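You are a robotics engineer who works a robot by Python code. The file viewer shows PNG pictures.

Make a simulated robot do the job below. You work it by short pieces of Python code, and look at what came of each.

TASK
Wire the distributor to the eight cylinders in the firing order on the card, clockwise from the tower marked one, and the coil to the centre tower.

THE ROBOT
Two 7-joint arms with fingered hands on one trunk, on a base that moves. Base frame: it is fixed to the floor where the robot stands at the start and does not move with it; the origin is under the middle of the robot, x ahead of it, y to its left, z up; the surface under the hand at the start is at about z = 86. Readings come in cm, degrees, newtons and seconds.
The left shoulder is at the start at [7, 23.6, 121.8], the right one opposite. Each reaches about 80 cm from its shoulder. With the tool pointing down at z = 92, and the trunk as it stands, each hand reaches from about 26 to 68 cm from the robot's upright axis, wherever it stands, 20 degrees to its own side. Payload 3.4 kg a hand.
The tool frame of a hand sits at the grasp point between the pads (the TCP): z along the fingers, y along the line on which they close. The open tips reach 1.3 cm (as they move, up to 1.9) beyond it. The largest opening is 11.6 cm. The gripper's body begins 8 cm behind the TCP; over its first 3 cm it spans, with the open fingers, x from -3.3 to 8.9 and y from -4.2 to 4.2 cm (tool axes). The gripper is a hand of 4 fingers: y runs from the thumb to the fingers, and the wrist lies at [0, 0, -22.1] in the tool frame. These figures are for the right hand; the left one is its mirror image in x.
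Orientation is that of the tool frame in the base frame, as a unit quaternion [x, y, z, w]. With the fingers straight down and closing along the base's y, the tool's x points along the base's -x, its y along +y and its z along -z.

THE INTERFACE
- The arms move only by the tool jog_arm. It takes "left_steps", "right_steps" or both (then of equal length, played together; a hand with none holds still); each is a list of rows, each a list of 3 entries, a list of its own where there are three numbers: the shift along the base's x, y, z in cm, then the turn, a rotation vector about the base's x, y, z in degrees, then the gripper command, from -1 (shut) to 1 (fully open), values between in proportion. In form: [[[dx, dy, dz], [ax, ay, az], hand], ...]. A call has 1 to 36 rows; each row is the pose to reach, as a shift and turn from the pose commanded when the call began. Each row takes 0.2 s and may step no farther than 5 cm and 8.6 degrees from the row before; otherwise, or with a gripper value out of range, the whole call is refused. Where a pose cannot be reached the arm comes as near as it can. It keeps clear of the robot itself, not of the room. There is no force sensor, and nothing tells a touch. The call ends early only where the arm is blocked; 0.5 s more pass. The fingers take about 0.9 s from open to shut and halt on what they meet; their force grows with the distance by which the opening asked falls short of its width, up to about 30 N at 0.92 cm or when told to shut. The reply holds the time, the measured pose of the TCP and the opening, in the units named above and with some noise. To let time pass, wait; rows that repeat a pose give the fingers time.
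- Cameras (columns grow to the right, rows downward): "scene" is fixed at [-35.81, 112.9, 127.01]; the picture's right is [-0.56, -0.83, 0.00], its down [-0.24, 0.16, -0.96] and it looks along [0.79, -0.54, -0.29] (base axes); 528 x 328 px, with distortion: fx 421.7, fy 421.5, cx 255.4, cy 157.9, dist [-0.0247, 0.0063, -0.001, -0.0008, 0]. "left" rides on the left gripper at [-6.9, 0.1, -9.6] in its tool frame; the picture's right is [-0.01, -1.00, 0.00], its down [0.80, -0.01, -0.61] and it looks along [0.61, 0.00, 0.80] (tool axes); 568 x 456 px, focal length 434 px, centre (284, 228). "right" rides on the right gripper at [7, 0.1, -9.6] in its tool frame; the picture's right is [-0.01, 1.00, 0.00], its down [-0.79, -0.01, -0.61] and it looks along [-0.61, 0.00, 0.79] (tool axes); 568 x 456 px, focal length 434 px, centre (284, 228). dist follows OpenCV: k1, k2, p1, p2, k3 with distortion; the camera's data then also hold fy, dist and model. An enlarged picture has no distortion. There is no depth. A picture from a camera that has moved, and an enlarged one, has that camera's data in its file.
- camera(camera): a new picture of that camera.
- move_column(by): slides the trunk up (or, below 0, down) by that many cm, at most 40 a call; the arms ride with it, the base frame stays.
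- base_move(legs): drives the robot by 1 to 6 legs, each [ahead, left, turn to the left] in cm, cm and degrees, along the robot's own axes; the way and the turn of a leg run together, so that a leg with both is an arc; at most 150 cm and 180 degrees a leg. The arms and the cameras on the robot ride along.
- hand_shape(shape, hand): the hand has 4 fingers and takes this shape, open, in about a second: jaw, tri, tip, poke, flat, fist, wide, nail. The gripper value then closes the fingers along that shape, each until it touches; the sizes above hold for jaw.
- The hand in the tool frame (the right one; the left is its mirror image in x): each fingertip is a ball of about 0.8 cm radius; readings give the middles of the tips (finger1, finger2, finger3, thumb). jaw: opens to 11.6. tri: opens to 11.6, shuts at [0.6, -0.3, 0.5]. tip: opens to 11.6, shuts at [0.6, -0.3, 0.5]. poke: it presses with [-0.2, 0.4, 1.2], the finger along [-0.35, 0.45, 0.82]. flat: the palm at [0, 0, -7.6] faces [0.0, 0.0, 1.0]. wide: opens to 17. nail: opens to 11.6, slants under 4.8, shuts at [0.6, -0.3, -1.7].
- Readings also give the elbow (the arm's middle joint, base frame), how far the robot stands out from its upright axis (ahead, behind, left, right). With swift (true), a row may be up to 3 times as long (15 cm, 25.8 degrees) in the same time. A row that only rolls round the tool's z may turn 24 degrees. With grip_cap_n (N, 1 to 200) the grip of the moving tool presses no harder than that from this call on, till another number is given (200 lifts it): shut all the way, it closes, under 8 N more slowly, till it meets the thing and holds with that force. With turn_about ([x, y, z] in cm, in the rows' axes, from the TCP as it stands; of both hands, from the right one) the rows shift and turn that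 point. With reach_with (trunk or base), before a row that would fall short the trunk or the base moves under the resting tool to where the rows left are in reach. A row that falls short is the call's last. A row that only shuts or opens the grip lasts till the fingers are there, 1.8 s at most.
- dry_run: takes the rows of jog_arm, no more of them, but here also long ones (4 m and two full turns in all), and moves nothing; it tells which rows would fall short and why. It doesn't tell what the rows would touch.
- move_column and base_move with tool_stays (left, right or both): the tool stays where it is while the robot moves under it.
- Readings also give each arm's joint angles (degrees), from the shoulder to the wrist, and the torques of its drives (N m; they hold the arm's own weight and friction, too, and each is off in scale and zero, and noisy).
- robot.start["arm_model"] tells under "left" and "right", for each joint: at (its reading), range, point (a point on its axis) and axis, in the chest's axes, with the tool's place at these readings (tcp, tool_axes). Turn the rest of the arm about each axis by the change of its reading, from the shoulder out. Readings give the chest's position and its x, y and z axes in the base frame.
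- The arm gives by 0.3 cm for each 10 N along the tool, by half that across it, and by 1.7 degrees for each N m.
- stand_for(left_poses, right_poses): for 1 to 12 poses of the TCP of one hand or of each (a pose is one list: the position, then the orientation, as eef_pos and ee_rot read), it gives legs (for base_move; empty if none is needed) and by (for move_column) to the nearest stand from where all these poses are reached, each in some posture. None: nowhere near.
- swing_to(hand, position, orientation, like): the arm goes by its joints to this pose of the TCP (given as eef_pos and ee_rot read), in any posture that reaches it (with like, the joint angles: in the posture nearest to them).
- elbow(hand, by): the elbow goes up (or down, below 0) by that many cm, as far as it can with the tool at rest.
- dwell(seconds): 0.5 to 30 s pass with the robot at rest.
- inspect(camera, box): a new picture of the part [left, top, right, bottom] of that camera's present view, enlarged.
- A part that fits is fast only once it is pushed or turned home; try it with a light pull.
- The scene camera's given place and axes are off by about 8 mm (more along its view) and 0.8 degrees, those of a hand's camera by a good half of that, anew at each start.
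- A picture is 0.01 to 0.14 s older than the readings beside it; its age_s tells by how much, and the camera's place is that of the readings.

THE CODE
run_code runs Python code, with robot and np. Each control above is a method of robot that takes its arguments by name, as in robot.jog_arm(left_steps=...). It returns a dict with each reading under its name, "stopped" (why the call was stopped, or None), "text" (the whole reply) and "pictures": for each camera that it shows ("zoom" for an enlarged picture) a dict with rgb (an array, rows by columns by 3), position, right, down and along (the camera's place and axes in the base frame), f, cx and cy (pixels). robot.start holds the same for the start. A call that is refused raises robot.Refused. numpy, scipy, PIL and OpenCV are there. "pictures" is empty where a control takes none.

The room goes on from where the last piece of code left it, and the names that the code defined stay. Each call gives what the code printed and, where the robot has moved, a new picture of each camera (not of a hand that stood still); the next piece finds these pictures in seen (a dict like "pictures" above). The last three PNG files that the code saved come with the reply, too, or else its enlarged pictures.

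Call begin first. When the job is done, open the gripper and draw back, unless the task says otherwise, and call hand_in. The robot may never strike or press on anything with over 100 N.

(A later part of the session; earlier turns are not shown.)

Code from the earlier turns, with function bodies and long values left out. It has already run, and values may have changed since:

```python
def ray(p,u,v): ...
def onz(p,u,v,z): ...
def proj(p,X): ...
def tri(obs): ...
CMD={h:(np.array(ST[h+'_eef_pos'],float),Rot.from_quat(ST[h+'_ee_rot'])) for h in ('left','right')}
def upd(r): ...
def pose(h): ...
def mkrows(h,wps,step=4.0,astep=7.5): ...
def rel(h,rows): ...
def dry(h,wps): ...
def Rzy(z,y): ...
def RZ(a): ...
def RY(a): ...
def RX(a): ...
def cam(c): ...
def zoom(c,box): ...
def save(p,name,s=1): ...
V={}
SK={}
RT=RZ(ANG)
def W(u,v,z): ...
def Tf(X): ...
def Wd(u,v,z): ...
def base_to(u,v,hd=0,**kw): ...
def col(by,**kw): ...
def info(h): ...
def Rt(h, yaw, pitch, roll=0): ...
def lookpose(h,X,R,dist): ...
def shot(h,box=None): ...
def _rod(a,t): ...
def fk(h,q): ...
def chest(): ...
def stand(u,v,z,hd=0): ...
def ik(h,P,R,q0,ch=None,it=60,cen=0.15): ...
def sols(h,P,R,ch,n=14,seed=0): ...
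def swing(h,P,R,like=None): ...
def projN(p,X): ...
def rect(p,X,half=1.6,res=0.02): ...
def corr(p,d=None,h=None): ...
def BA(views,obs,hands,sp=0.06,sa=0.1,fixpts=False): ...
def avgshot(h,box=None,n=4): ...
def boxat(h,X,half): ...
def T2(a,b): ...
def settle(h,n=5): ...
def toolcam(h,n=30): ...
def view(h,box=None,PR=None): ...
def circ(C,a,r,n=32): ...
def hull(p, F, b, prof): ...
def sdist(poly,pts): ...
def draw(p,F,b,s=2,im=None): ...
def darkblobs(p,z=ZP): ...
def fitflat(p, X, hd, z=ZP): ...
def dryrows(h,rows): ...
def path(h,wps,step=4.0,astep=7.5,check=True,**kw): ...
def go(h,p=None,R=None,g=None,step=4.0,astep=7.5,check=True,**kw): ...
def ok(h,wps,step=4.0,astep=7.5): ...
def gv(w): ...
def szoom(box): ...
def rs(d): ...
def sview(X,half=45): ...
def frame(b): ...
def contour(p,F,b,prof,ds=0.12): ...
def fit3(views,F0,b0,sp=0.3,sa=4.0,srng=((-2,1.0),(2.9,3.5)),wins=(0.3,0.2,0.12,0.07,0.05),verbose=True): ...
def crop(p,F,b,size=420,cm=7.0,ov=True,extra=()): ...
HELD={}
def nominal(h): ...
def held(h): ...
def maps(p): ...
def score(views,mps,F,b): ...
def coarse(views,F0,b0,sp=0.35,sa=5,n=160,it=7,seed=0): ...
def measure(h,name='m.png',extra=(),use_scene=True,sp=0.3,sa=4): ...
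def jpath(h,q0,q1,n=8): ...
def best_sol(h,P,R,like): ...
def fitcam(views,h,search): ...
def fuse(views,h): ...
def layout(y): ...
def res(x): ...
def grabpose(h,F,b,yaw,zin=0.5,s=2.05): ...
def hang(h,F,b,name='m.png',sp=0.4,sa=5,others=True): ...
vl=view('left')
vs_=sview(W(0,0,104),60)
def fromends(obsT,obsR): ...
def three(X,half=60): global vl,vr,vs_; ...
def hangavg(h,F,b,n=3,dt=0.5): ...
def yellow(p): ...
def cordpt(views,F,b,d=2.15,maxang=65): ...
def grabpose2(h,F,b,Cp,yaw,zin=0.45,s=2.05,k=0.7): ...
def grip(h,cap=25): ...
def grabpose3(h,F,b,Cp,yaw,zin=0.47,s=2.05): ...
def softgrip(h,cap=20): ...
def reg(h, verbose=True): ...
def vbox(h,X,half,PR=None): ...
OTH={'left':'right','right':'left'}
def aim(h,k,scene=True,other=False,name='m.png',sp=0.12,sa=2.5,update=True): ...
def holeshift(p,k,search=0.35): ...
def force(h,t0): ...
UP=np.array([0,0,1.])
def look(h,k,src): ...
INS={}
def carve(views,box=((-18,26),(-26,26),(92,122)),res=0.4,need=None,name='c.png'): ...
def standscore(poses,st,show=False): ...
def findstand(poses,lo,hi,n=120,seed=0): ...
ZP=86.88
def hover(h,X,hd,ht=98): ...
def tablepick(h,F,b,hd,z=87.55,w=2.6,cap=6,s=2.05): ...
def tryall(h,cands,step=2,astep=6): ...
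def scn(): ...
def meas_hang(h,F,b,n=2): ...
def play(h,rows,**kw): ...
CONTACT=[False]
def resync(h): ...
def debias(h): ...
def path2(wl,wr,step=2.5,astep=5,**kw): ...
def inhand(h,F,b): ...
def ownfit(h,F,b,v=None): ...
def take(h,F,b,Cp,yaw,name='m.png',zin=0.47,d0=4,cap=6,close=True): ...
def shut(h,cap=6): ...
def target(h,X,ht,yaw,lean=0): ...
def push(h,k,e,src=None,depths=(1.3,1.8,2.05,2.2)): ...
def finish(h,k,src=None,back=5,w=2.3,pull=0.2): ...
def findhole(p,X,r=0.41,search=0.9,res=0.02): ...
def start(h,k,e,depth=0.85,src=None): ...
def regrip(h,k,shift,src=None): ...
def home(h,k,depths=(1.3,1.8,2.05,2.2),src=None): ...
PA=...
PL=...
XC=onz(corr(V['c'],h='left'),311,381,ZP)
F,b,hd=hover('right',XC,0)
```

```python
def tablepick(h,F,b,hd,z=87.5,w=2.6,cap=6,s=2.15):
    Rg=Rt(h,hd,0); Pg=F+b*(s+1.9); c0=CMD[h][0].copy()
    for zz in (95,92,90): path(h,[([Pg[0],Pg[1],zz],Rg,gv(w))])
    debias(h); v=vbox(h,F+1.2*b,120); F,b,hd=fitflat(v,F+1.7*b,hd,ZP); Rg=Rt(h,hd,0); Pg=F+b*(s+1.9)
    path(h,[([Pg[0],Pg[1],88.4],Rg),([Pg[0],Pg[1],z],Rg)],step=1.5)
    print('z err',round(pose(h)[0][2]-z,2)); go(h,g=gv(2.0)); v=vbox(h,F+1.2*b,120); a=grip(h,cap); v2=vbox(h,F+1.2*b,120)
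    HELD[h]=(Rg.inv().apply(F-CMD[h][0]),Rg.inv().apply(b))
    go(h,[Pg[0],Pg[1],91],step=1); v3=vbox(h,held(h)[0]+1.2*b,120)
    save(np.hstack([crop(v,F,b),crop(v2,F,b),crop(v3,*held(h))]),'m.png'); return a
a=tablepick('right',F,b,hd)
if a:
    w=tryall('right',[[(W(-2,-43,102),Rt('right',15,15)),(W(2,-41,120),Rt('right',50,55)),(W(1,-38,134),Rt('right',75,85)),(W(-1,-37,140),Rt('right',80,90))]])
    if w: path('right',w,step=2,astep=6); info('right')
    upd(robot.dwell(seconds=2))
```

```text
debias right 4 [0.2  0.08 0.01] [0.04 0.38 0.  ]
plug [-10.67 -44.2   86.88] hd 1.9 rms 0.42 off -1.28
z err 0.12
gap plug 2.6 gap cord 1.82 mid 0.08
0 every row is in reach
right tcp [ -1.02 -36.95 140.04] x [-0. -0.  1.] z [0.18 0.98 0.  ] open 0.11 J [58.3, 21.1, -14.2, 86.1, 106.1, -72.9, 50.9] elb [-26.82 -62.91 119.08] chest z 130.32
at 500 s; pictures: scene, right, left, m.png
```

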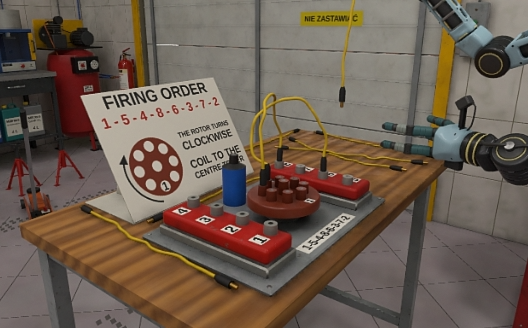

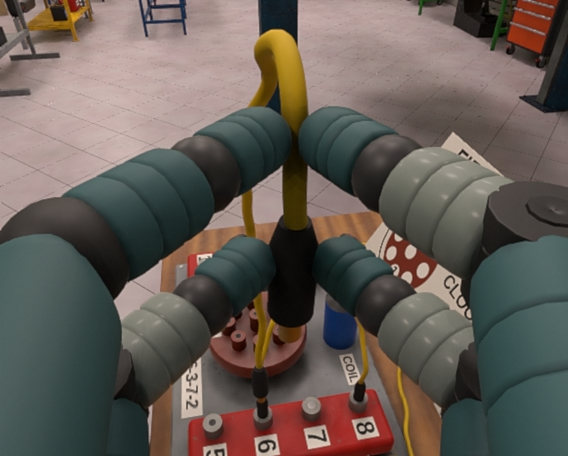

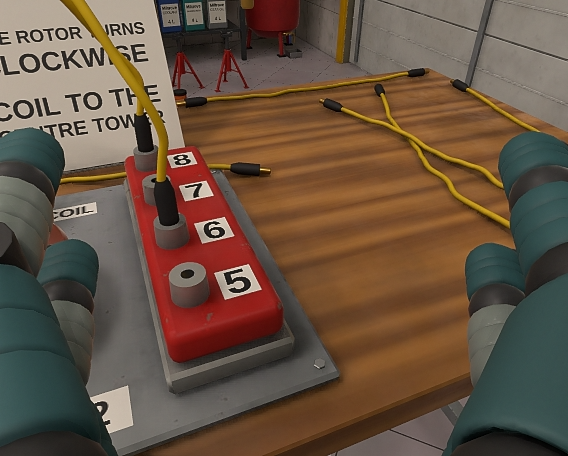

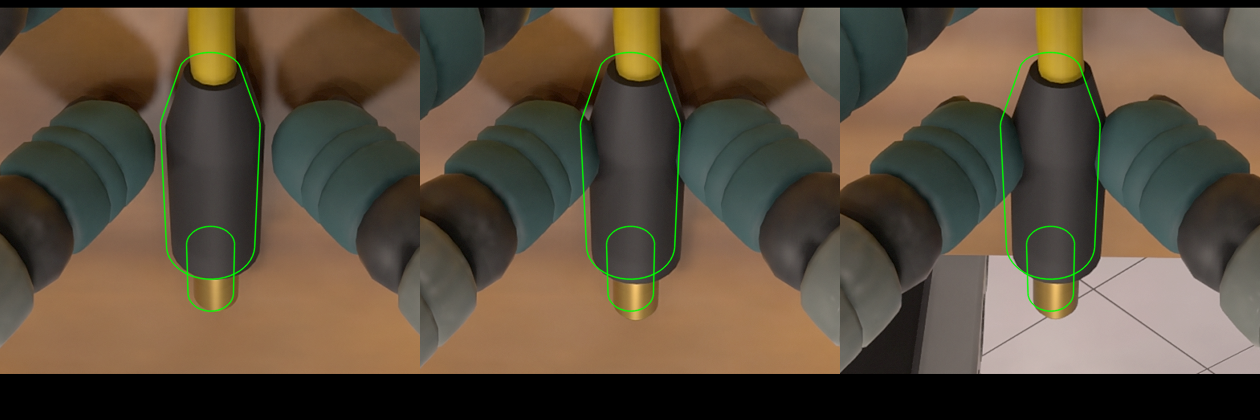

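```python
def standoff(h,Xh,yaw,via=(),d=7):
    F,b=Xh-1.7*UP,UP.copy(); Pg,Rg,zg=grabpose(h,F,b,yaw)
    path(h,list(via)+[(Pg-zg*(d+3),Rg,gv(4))])
    for dd in (d+2,d+1,d): go(h,Pg-zg*dd,Rg)
    debias(h); upd(robot.dwell(seconds=2)); info(h); return hang(h,F,b,sp=0.6,sa=6,name='h.png')
Xh,e=tri([(scn(),342,94),(view('right'),260,383)]); print(Tf(Xh),e)
Fh,bh=standoff('left',Xh,10)
Fh,bh,Cp,off=meas_hang('left',Fh,bh,3)
```

```text
[ -0.9  -22.59 111.38] [0.18205859515178618, 0.182058595151784]
Traceback (most recent call last):
  File "code106", line 8, in <module>
    Fh,bh=standoff('left',Xh,10)
          ~~~~~~~~^^^^^^^^^^^^^^
  File "code106", line 4, in standoff
    path(h,list(via)+[(Pg-zg*(d+3),Rg,gv(4))])
    ~~~~^^^^^^^^^^^^^^^^^^^^^^^^^^^^^^^^^^^^^^
  File "code25", line 10, in path
    if not o: raise RuntimeError('dry: '+t[:330])
              ^^^^^^^^^^^^^^^^^^^^^^^^^^^^^^^^^^^
RuntimeError: dry: left hand would fall short: row 5 (row 5: the arm would meet the robot's body; short by 0.9 cm and 2.0 degrees; another posture of the arm reaches the last pose; with reach_with the robot looks for a place from which the rows are in reach)
at 502 s; pictures: scene
```

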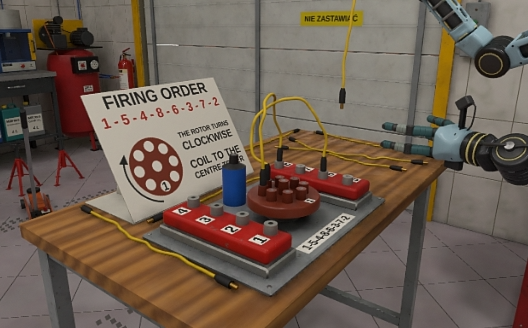

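```python
def standoff(h,Xh,yaws,vias=((),),d=7):
    F,b=Xh-1.7*UP,UP.copy()
    for yaw in yaws:
        Pg,Rg,zg=grabpose(h,F,b,yaw)
        for via in vias:
            w=list(via)+[(Pg-zg*(d+1.5),Rg,gv(4))]; o,t=ok(h,w+[(Pg,Rg)]); print(yaw,t[:130])
            if o: break
        if o: break
    else: raise RuntimeError('no approach')
    path(h,w)
    for dd in (d+1,d+.5,d): go(h,Pg-zg*dd,Rg)
    debias(h); upd(robot.dwell(seconds=2)); info(h); return hang(h,F,b,sp=0.6,sa=6,name='h.png')+(yaw,)
Fh,bh,yw=standoff('left',Xh,(10,0,-5),vias=((),[(W(-11,-14,113),Rt('left',0,88))]))
Fh,bh,Cp,off=meas_hang('left',Fh,bh,3)
```

```text
10 left hand would fall short: row 5 (row 5: the arm would meet the robot's body; short by 0.8 cm and 2.0 degrees; another posture of
10 every row is in reach
debias left 4 [ 0.17  0.15 -0.  ] [ 0.   -0.02  0.51]
left tcp [ -8.14 -23.59 113.68] x [ 0.  0. -1.] z [0.98 0.18 0.  ] open 3.98 J [-14.7, -6.0, -41.5, 122.7, -83.6, -50.5, 147.6] elb [-53.26 -10.28 103.64] chest z 130.26
fit n [107, 145] med cm 0.009
hang score 9.5 [ -0.94 -22.81 108.73] [0. 0. 1.]
fit n [92, 145] med cm 0.008
hang score 9.5 [ -0.92 -22.7  108.75] [-0. -0.  1.]
fit n [91, 145] med cm 0.008
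hang score 9.4 [ -0.9  -23.2  108.62] [-0.    0.02  1.  ]
fit n [96, 145] med cm 0.008
hang score 9.4 [ -0.92 -22.79 108.71] [-0.  0.  1.]
cord off [ 0.01 -0.05 -0.  ] 0.29
at 511 s; pictures: scene, left, h.png
```

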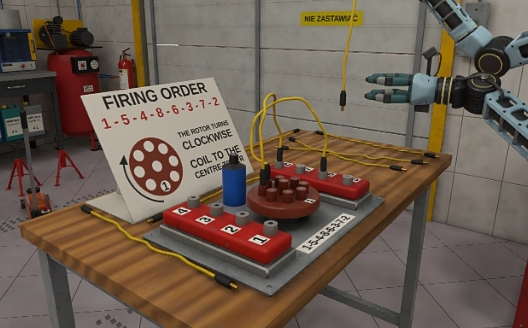

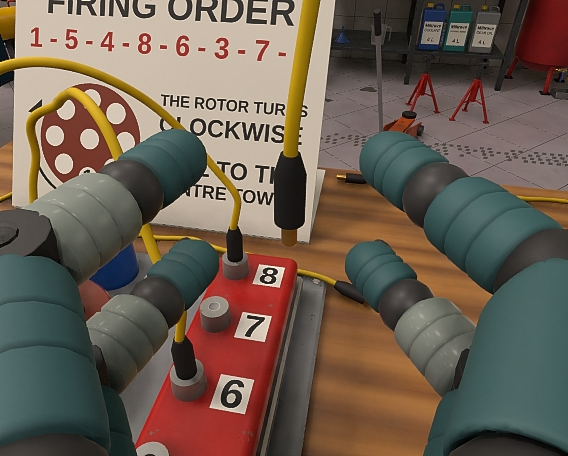

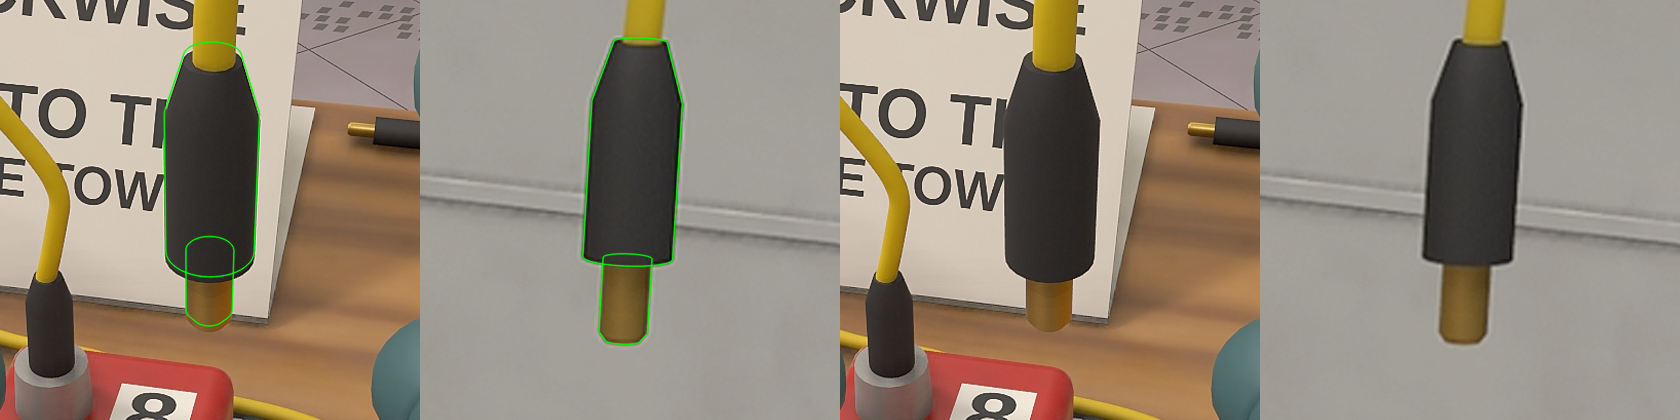

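```python
upd(robot.dwell(seconds=2))
print(take('left',Fh-0.06*UP,bh,Fh+5.79*bh,yw,zin=0.53))
```

```text
planned [1.9  0.   0.53] own [1.64 0.17 0.75]
own+scene [1.69 0.17 0.78]
gap plug 2.65 gap cord 1.91 mid -0.04
after [ 1.86 -0.08  0.77] [-1.   -0.01  0.04]
True
at 519 s; pictures: scene, left, m.png
```

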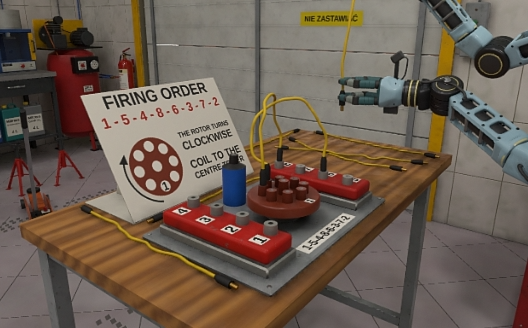

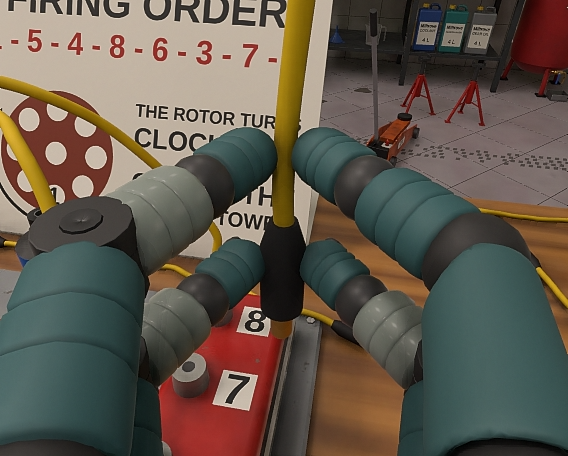

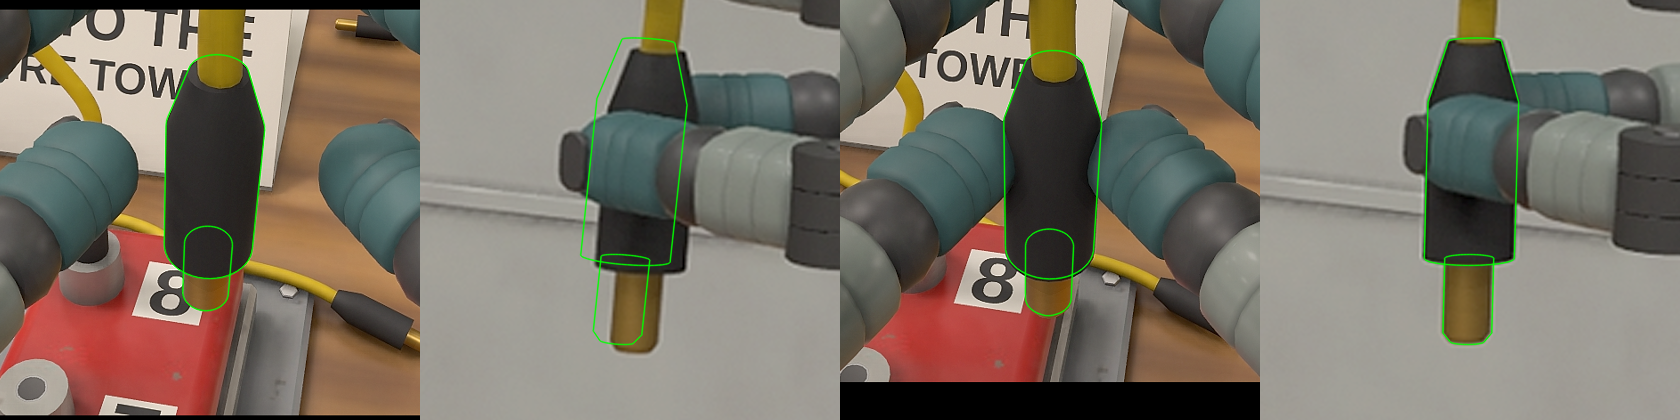

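```python
path2([(W(-3,-19,118),Rt('left',-10,90)),(W(-5,-11,124),Rt('left',-50,90))],[(W(-2,-37,133),Rt('right',65,90)),(W(-5,-34,124),Rt('right',35,90))])
info('left'); info('right')
print(standscore(PL,(-52,27,131,-27),True))
```

```text
left tcp [ -4.89 -11.06 124.12] x [-0.  0. -1.] z [ 0.64 -0.77 -0.01] open 0.0 J [-36.5, 87.5, 25.7, 125.2, 19.6, 15.9, 151.4] elb [-45.09  21.68 128.77] chest z 130.17
right tcp [ -5.13 -33.99 124.16] x [-0. -0.  1.] z [0.82 0.57 0.  ] open 0.12 J [10.4, 16.9, -22.1, 134.3, 23.2, -44.1, 93.4] elb [-42.81 -60.16 104.79] chest z 130.17
   right NE [ 26.  18. -52.  71.  59.  14.  64.] 0.0 41 [-47.7   -9.19 107.96]
   right back [ -3.  25. -30. 104.  45.   2.  65.] 0.0 40 [-60.27  -6.97 105.51]
   left c3 [  9.  11.   5.  71. 105. -62.  -9.] 0.0 34 [-26.36  46.55 105.14]
   left c4 [ 21.  10.   9.  55. 102. -62. -14.] 0.0 30 [-21.91  43.81 107.1 ]
   left hold [ 39.  72. -64. 113.  59.  16.  97.] 0.0 31 [-16.89  63.63 123.25]
   right W [  3.  -3. -28.  82.  19.   4.  70.] 0.0 20 [-52.02   3.56 103.93]
23.144162975440032
at 523 s; pictures: scene, right, left
```

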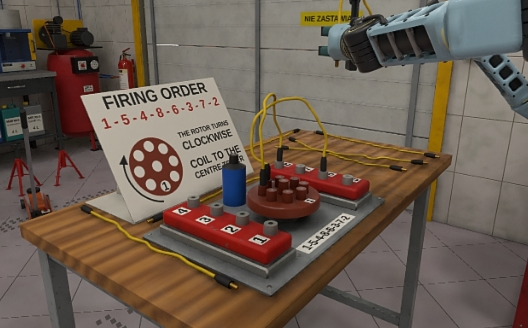

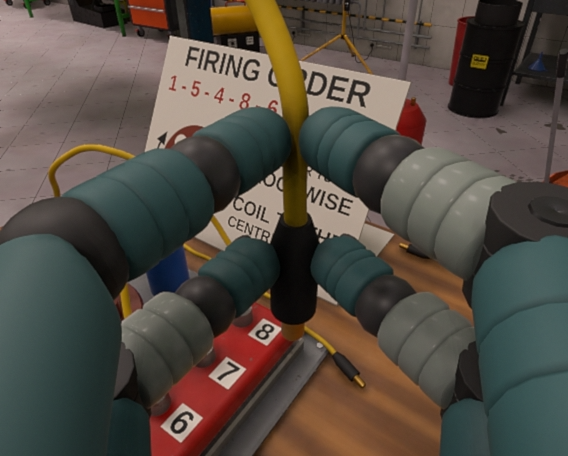

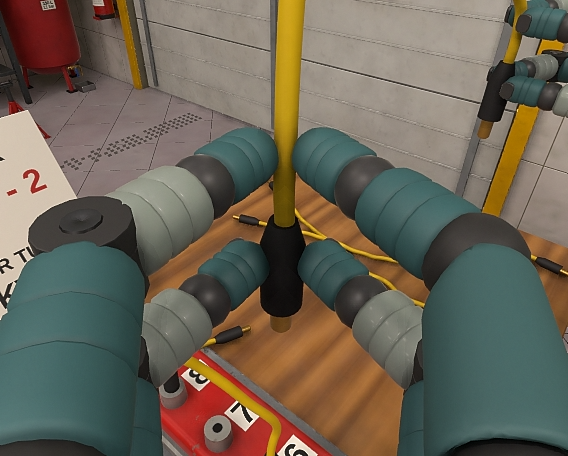

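```python
base_to(-54,28,-28); info('left'); info('right')
```

```text
base [-54.4   27.18] -28.0
left tcp [ -0.47  21.66 124.01] x [-0.  0. -1.] z [ 0.23 -0.97 -0.  ] open 0.0 J [-36.6, 87.4, 25.6, 125.2, 19.5, 15.9, 151.4] elb [-22.59  68.26 128.73] chest z 130.29
right tcp [-10.62   0.96 124.13] x [-0. -0.  1.] z [0.99 0.16 0.  ] open 0.08 J [10.4, 16.9, -22.2, 134.3, 23.1, -44.2, 93.4] elb [-55.77  -6.26 104.8 ] chest z 130.29
at 532 s; pictures: scene, right, left
```

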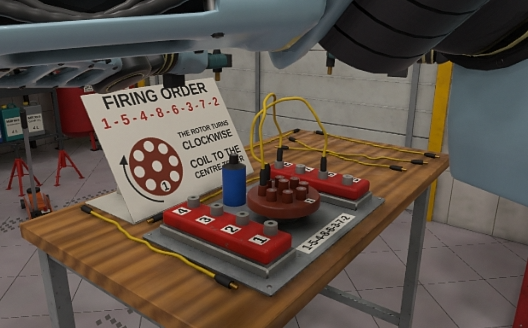

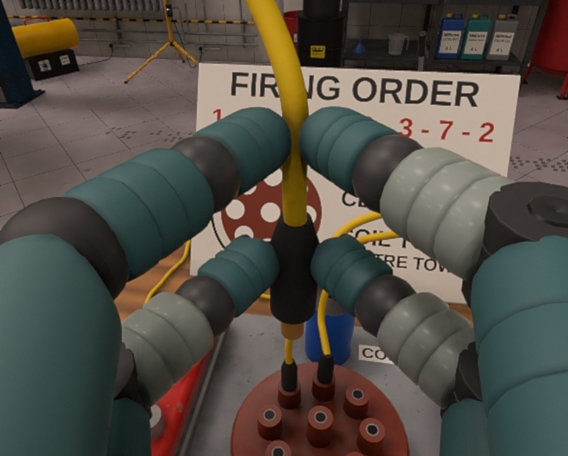

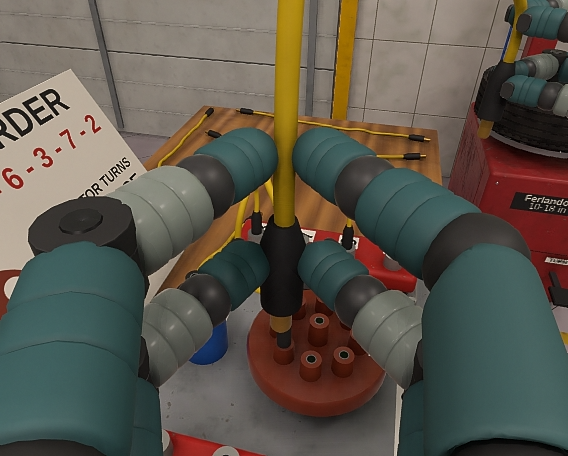

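```python
HELD['right']=(np.array([-4.05,0.08,0.9]),np.array([0.995,0,-0.1]))
path2([(W(0,19,119),Rt('left',-77,90)),(W(1,17,115),Rt('left',-77,90))],[(W(-7,-2,112),Rt('right',12,88)),(W(-4,-4,104),Rt('right',12,85))])
for dd in (3,1.5,0):
    Pp,Rp=target('right',SK['NE'],2.5,12); go('right',Pp-Wd(dd,0,0),Rp,step=2)
debias('right'); info('right'); e,F,b=aim('right','NE',sp=0.25,sa=4)
```

```text
debias right 3 [ 0.09 -0.1  -0.06] [ 0.19 -0.43 -0.04]
right tcp [  3.39  -3.27 102.84] x [0.09 0.02 1.  ] z [ 0.97  0.21 -0.09] open 0.07 J [37.0, 23.0, -55.5, 75.8, 52.7, 0.5, 79.7] elb [-48.04 -12.11 110.37] chest z 129.99
right reg ['C', 'NE', 'c4'] [ 0.04 -0.09 -0.01] [-0.03 -0.01  0.01] res 0.1
right NE score 7.9 tip-hole [ 0.2  -0.23  2.31] tilt [3.72 0.39] inhand [-2.12  0.25  0.99]
at 538 s; pictures: scene, right, left, m.png
```

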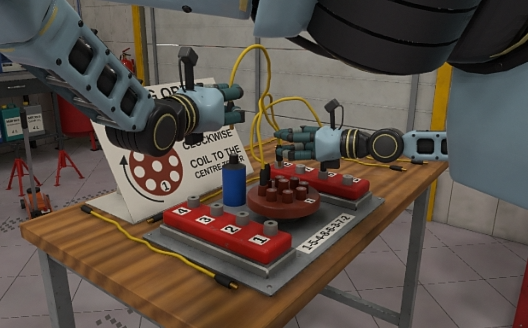

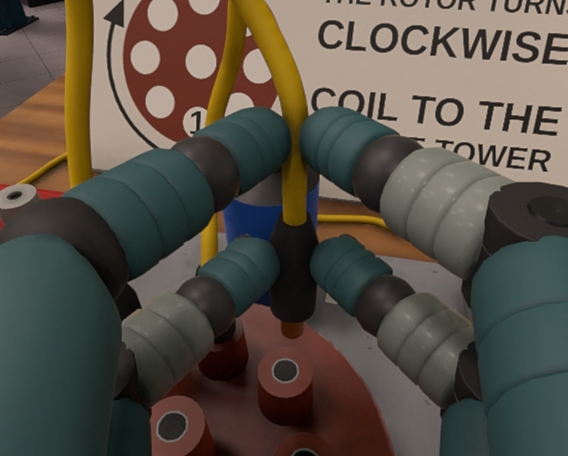

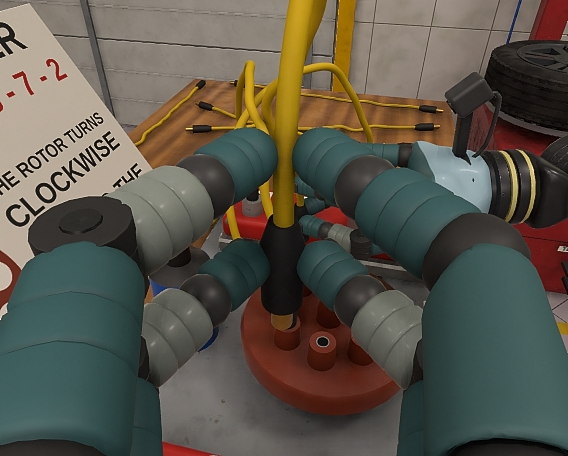

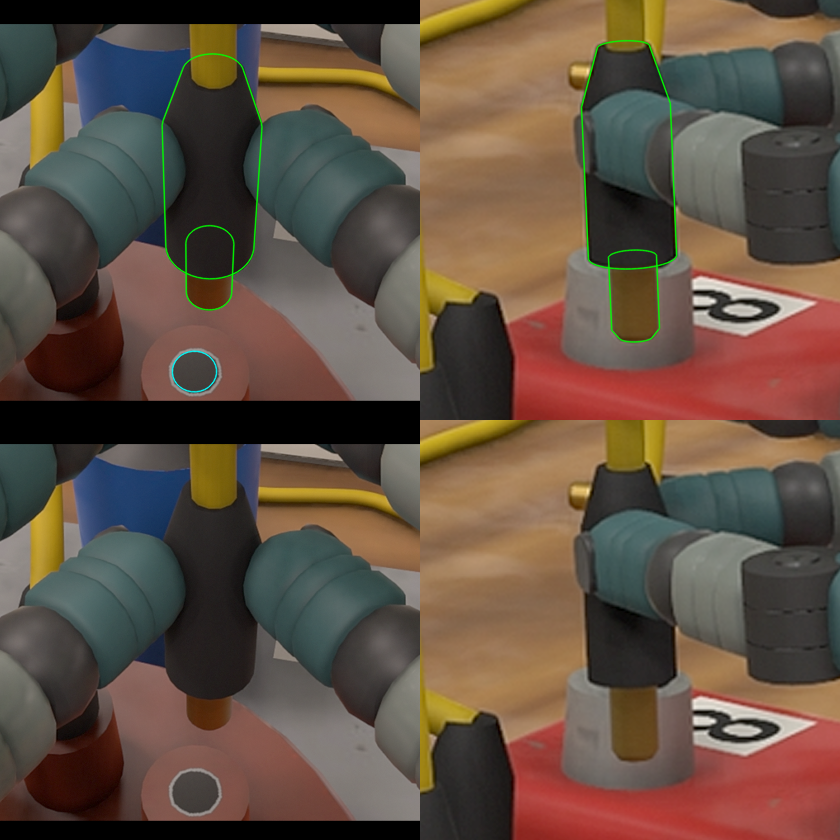

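```python
def lower(h,k,yaw,lean=0,other=False,scene=True):
    path(h,[target(h,SK[k],1.3,yaw,lean)],step=1,astep=3); aim(h,k,other=other,scene=scene)
    path(h,[target(h,SK[k],0.35,yaw,lean)],step=1,astep=3); return aim(h,k,other=other,scene=scene)
e,F,b=lower('right','NE',12,lean=1.5); info('right')
```

```text
right reg ['C', 'NE', 'c4'] [-0.02 -0.06  0.  ] [-0.08  0.02 -0.02] res 0.6
right NE score 7.4 tip-hole [-0.09  0.02  1.36] tilt [1.61 0.36] inhand [-2.06  0.21  0.91]
right reg ['coil'] [ 0.01 -0.14 -0.02] [-0.01  0.   -0.03] res 0.2
right NE score 6.2 tip-hole [ 0.12 -0.05  0.32] tilt [1.71 0.22] inhand [-2.09  0.3   1.03]
right tcp [  3.07  -3.22 100.81] x [0.06 0.02 1.  ] z [ 0.98  0.21 -0.06] open 0.07 J [38.6, 23.2, -61.7, 71.7, 52.9, 8.5, 82.0] elb [-47.88 -12.16 110.24] chest z 129.94
at 540 s; pictures: scene, right, m.png
```

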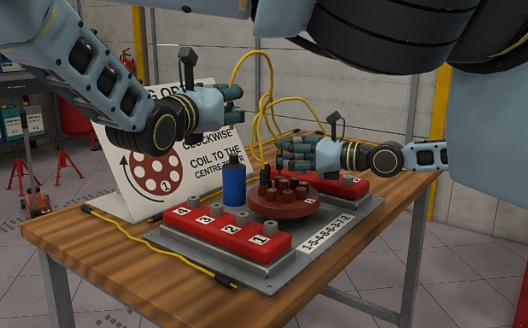

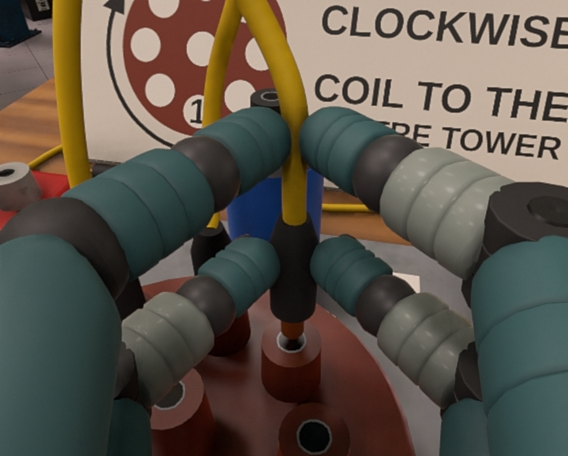

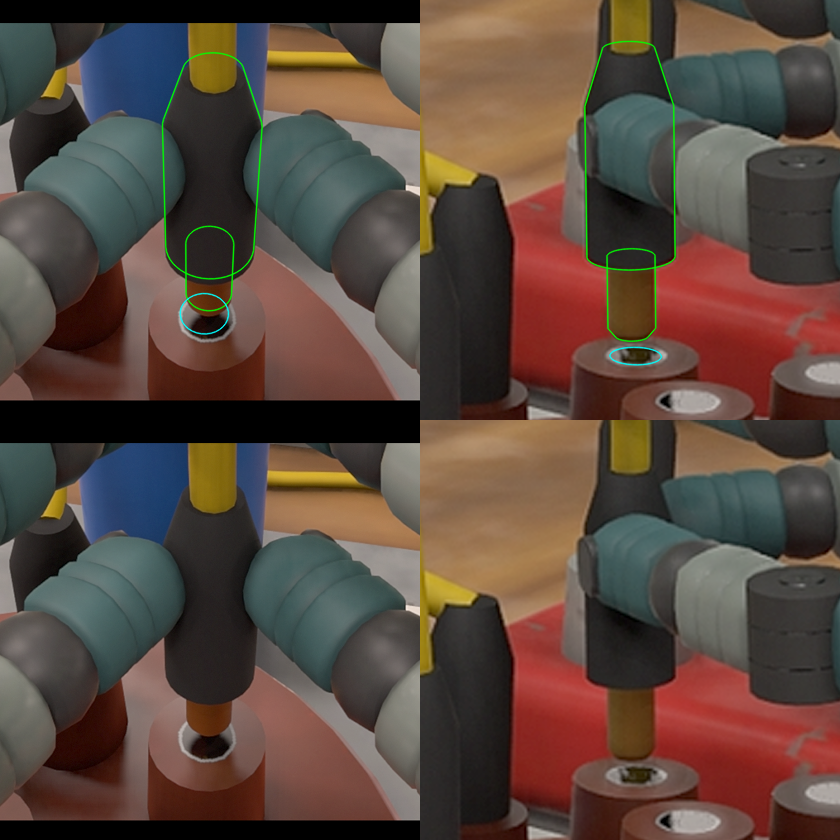

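```python
ims=start('right','NE',np.array([0.1,-0.02,0.33]))
ims+=regrip('right','NE',0.45); save(np.hstack(ims),'m.png')
```

```text
0.45 [-0.13 -0.01  0.17] [-0.6  0.6  2.1]
0.85 [-0.05 -0.11  0.35] [-0.5  0.6  5.2]
gap plug 2.33 gap cord 1.18 mid 0.38
at 547 s; pictures: scene, right, m.png
```

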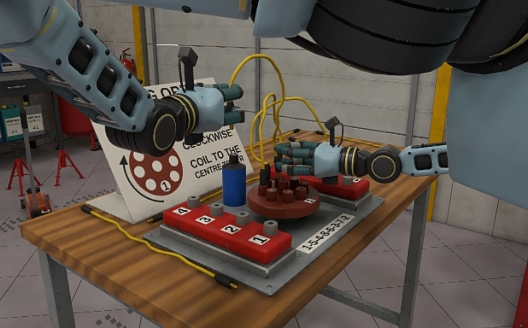

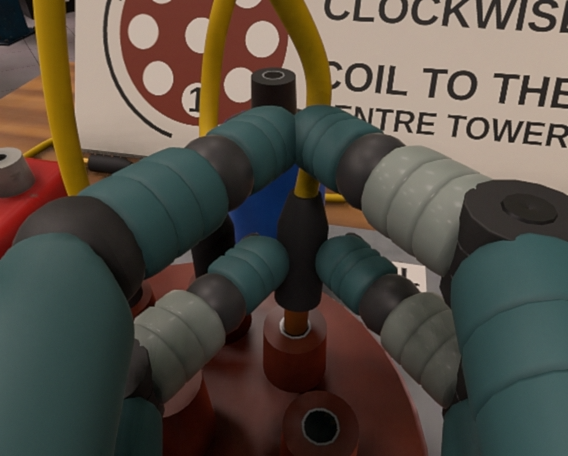

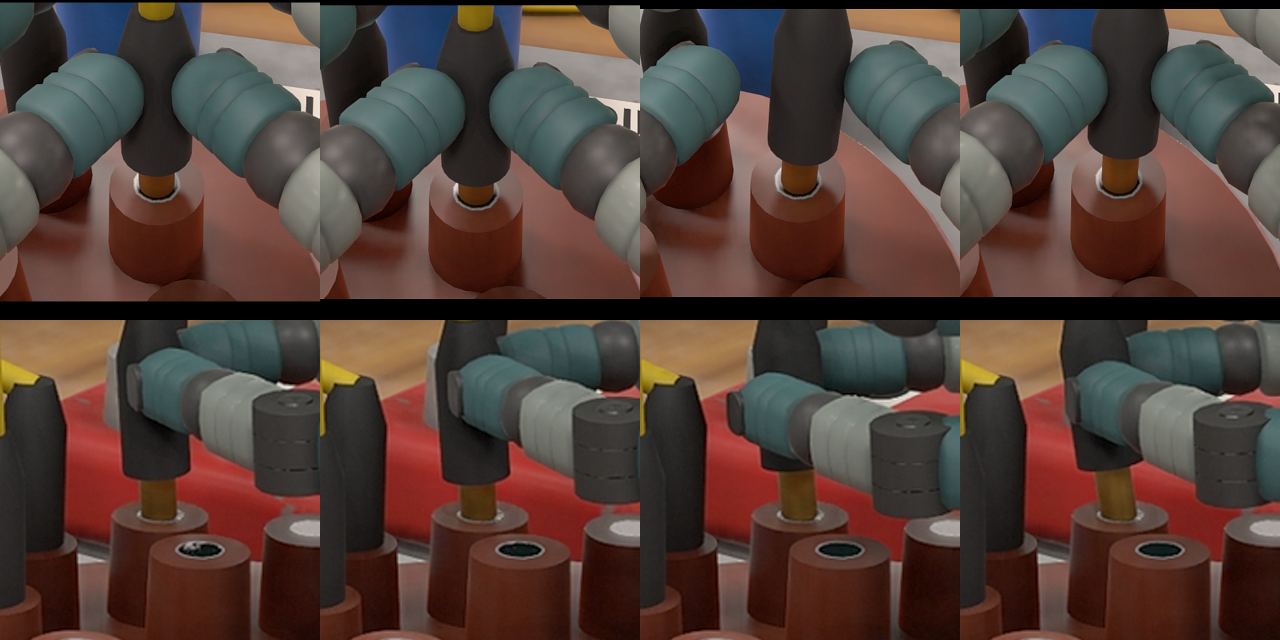

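```python
def socketfit(h,k,depth=0.3,sa=8,other=False,name='m.png'):
    b=UP.copy(); F=SK[k]+UP*(1.4-depth); vs=[vbox(h,F+0.8*b,120,reg(h)),sview(F+0.3*b,44)]
    if other: vs.append(vbox(OTH[h],F+0.3*b,60,reg(OTH[h])))
    F,b,sc=coarse(vs,F,b,0.35,sa); F,b=fit3(vs,F,b,wins=(0.1,0.07,0.05),verbose=False); P,R=CMD[h]; HELD[h]=(R.inv().apply(F-P),R.inv().apply(b))
    print('score',round(sc,1),'tip-hole',RT.inv().apply(F-1.4*b-SK[k]),'tilt',np.degrees(RT.inv().apply(b)[:2]),'inhand',inhand(h,F,b)[0])
    save(np.vstack([np.hstack([crop(v,F,b,extra=[SK[k]]) for v in vs]),np.hstack([crop(v,F,b,ov=False) for v in vs])]),name); return F,b
F,b=socketfit('right','NE',0.2,10)
```

```text
right reg: none
score 6.4 tip-hole [-0.01  0.   -0.11] tilt [12.13 -0.16] inhand [-1.53  0.41  1.14]
at 547 s; pictures: m.png
```

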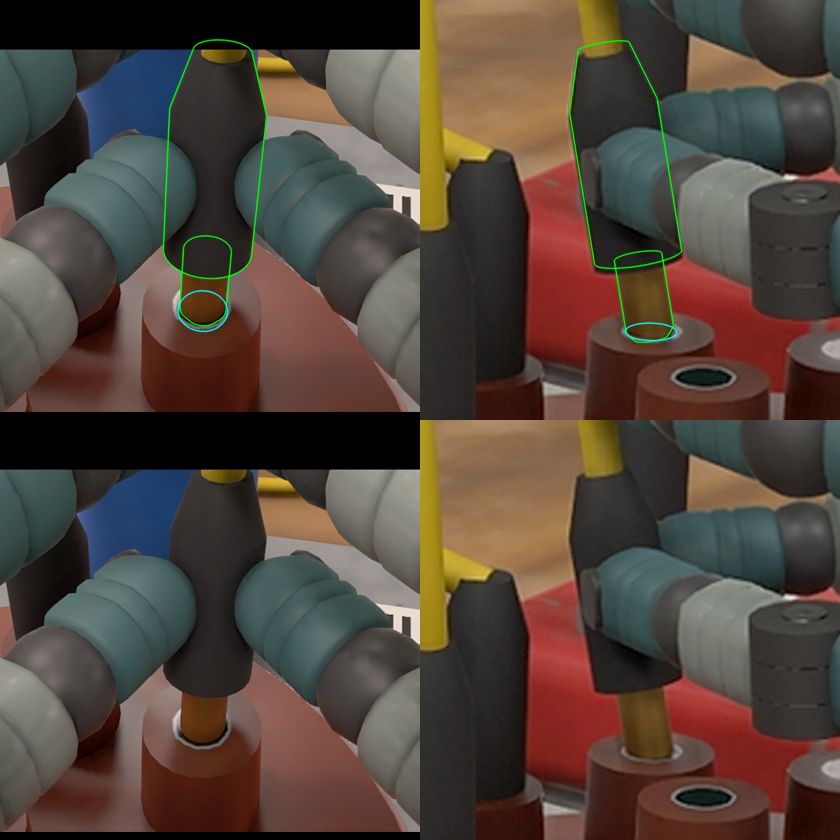

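```python
P,R=CMD['right']; CONTACT[0]=True; t0=INS['rightt0']
path('right',[(P-0.15*UP,R),(P+Wd(-0.3,0,-0.2),R),(P+Wd(-0.6,0,-0.35),R)],step=0.15,check=False); print(force('right',t0))
F,b=socketfit('right','NE',0.4,6)
```

```text
[-1.12  0.41  0.16]
right reg: none
score 2.7 tip-hole [ 0.12 -0.33 -0.16] tilt [2.79 1.68] inhand [-1.15  0.67  1.23]
at 549 s; pictures: scene, right, m.png
```

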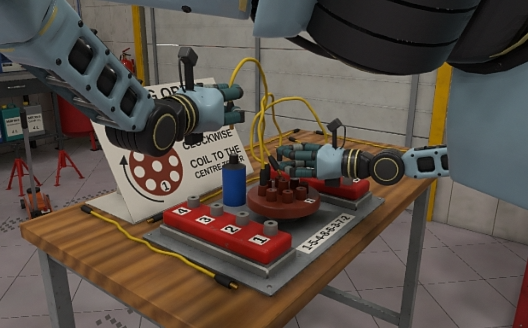

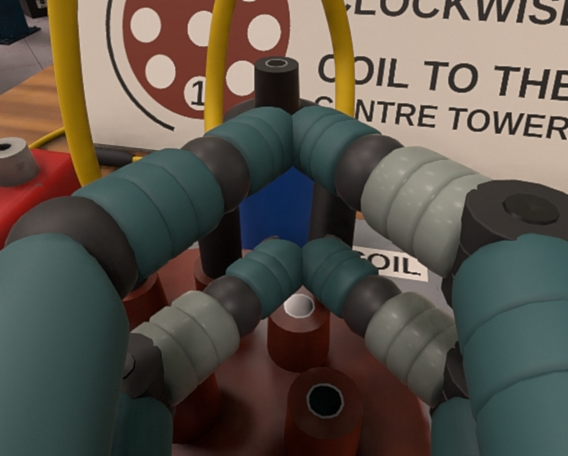

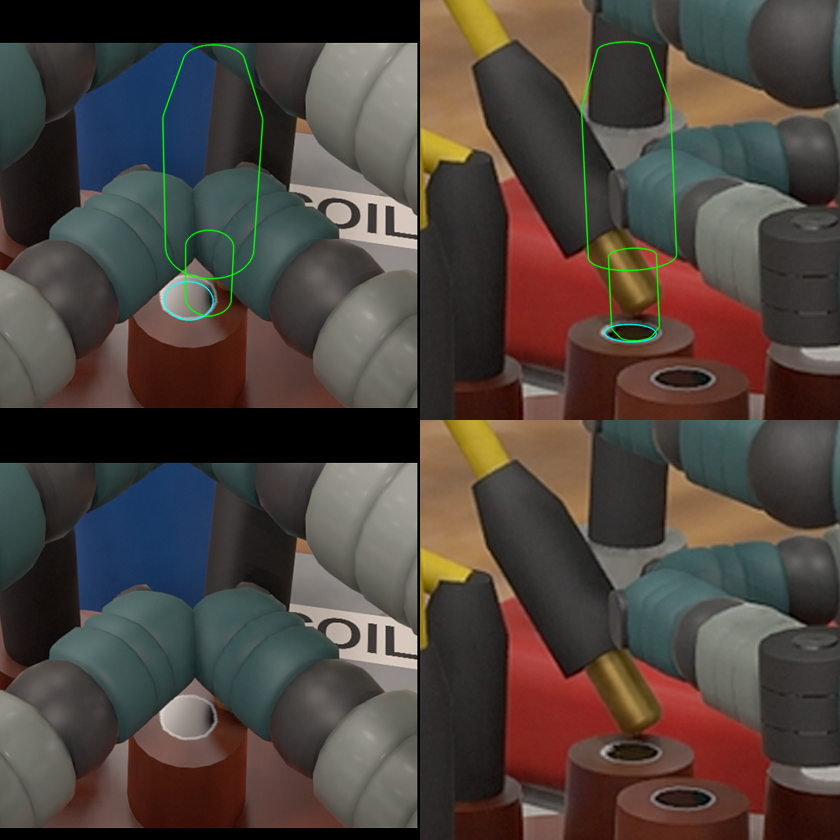

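```python
CONTACT[0]=False
path('right',[(W(-3,-4.5,102),Rt('right',12,88),gv(3)),(W(-15,-5,108),Rt('right',12,90),gv(4))],step=2)
w=tryall('left',[[(W(0,11,124),Rt('left',-77,90)),(W(-3,10,135),Rt('left',-77,90)),(W(-9,11,140),Rt('left',-77,90))]],step=1.2)
if w: path('left',w,step=1.2); info('left')
upd(robot.dwell(seconds=3)); three(W(-5,0,110),70)
```

```text
0 every row is in reach
left tcp [ -9.08  10.75 140.03] x [-0.  0. -1.] z [ 0.22 -0.97 -0.  ] open 0.0 J [-10.4, 126.5, 26.5, 134.0, 133.2, 15.6, 82.2] elb [-22.04  60.98 146.73] chest z 130.25
at 562 s; pictures: scene, right, left, h.png
```

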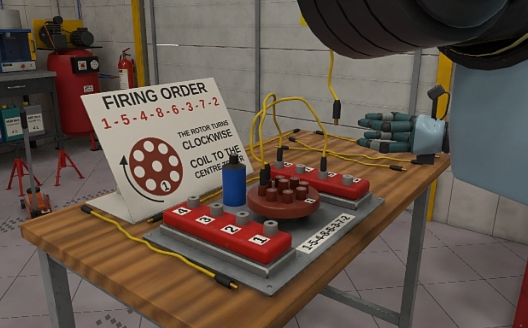

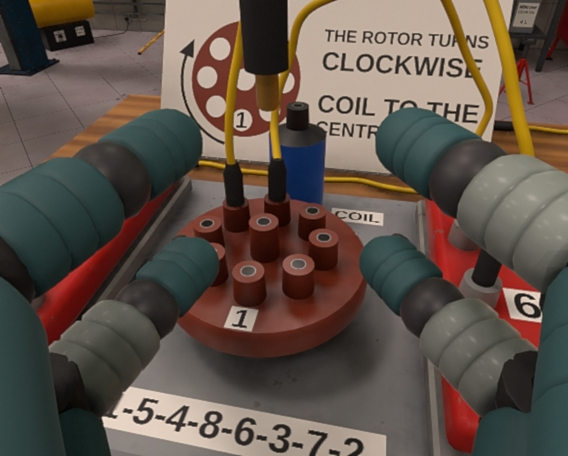

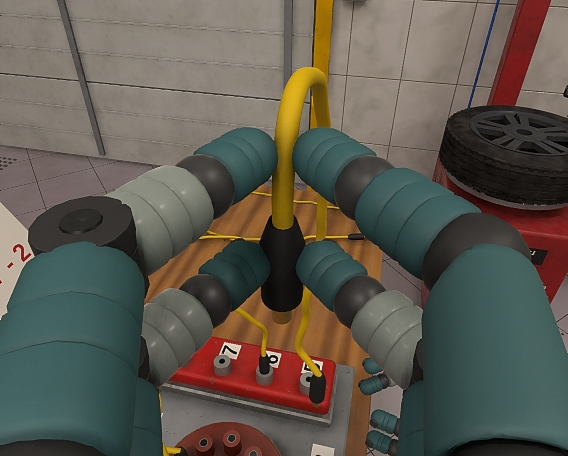

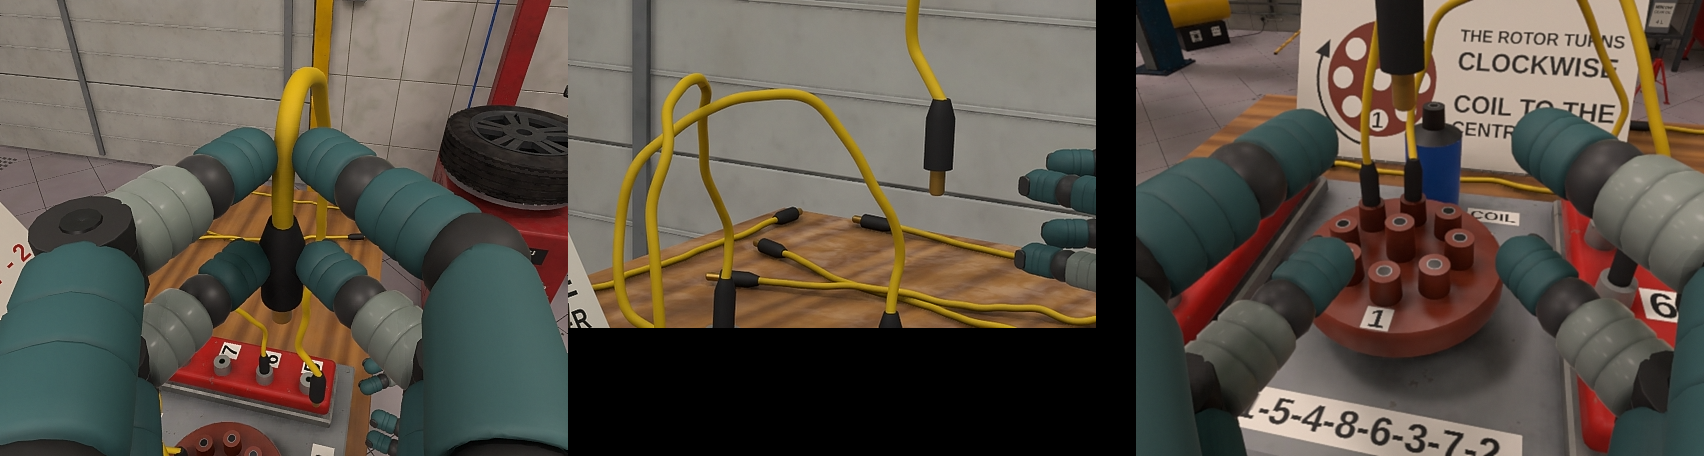

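```python
Xh,e=tri([(vs_,371,138),(vl,317,388)]); print(Tf(Xh),e)
Fh,bh,yw=standoff('right',Xh,(12,20,0),d=6.5)
Fh,bh=hangavg('right',Fh,bh,3)
Cp,q=cordpt([view('right'),sview(Fh+3*bh,44),vbox('left',Fh+3*bh,60)],Fh,bh,d=2.35); off=RT.inv().apply(Cp-Fh-2.05*bh); print(off,np.linalg.norm(off),q,np.degrees(np.arctan2(off[1],off[0])))
```

```text
[ -9.39  -2.67 111.54] [0.15739019101182375, 0.1573901910118264]
12 every row is in reach
debias right 8 [0.05 0.01 0.09] [-0.14  0.4  -0.22]
right tcp [-16.19  -4.28 113.86] x [0.01 0.   1.  ] z [ 0.98  0.2  -0.01] open 3.96 J [-9.3, 40.9, -15.7, 131.3, 46.5, -14.8, 80.3] elb [-67.79 -11.69 108.83] chest z 130.27
fit n [132, 144] med cm 0.008
hang score 9.4 [ -9.18  -2.77 109.62] [-0.01  0.01  1.  ]
fit n [132, 144] med cm 0.008
hang score 9.4 [ -9.18  -2.76 109.62] [-0.01  0.01  1.  ]
fit n [132, 144] med cm 0.009
hang score 9.4 [ -9.18  -2.75 109.61] [-0.01  0.01  1.  ]
fit n [132, 143] med cm 0.009
hang score 9.4 [ -9.18  -2.75 109.6 ] [-0.01  0.01  1.  ]
[ 1.79 -0.31  3.02] 3.5266581691240444 0.20003026945750146 -9.752523078687311
at 569 s; pictures: scene, right, h.png
```

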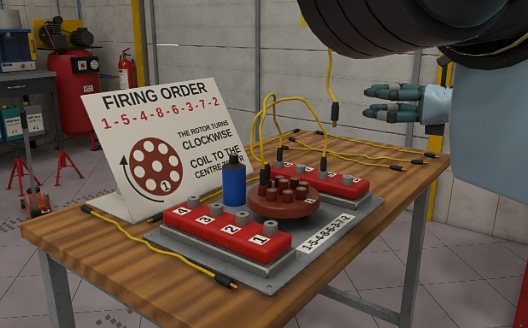

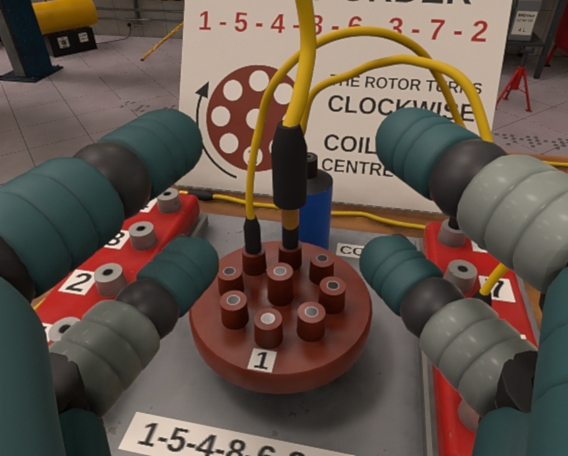

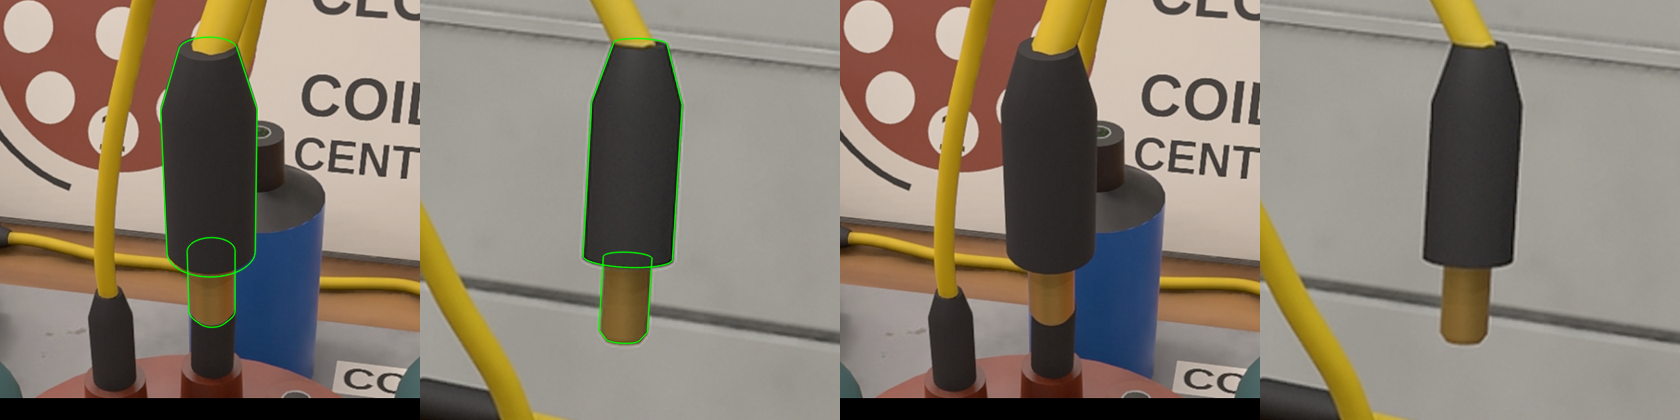

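```python
Cp=Fh+3.6*bh+(Cp-Fh-3.6*bh)*1.08
Pg,Rg,zg=grabpose3('right',Fh,bh,Cp,-8); print(ok('right',[(Pg-zg*4,Rg),(Pg,Rg)]))
print(take('right',Fh,bh,Cp,-8,zin=0.45)); info('right')
```

```text
(True, 'every row is in reach')
planned [-1.9   0.    0.45] own [-2.28 -0.13  0.7 ]
own+scene [-2.34 -0.18  0.78]
gap plug 2.37 gap cord 2.09 mid -0.02
after [-1.73 -0.16  0.66] [ 0.84 -0.03 -0.54]
True
right tcp [ -8.74  -3.   113.43] x [ 0.52 -0.09  0.85] z [ 0.84 -0.11 -0.53] open 0.03 J [17.8, 5.6, -25.6, 124.1, 4.4, -79.7, 102.3] elb [-50.27  -2.97 105.06] chest z 130.24
at 576 s; pictures: scene, right, left, m.png
```

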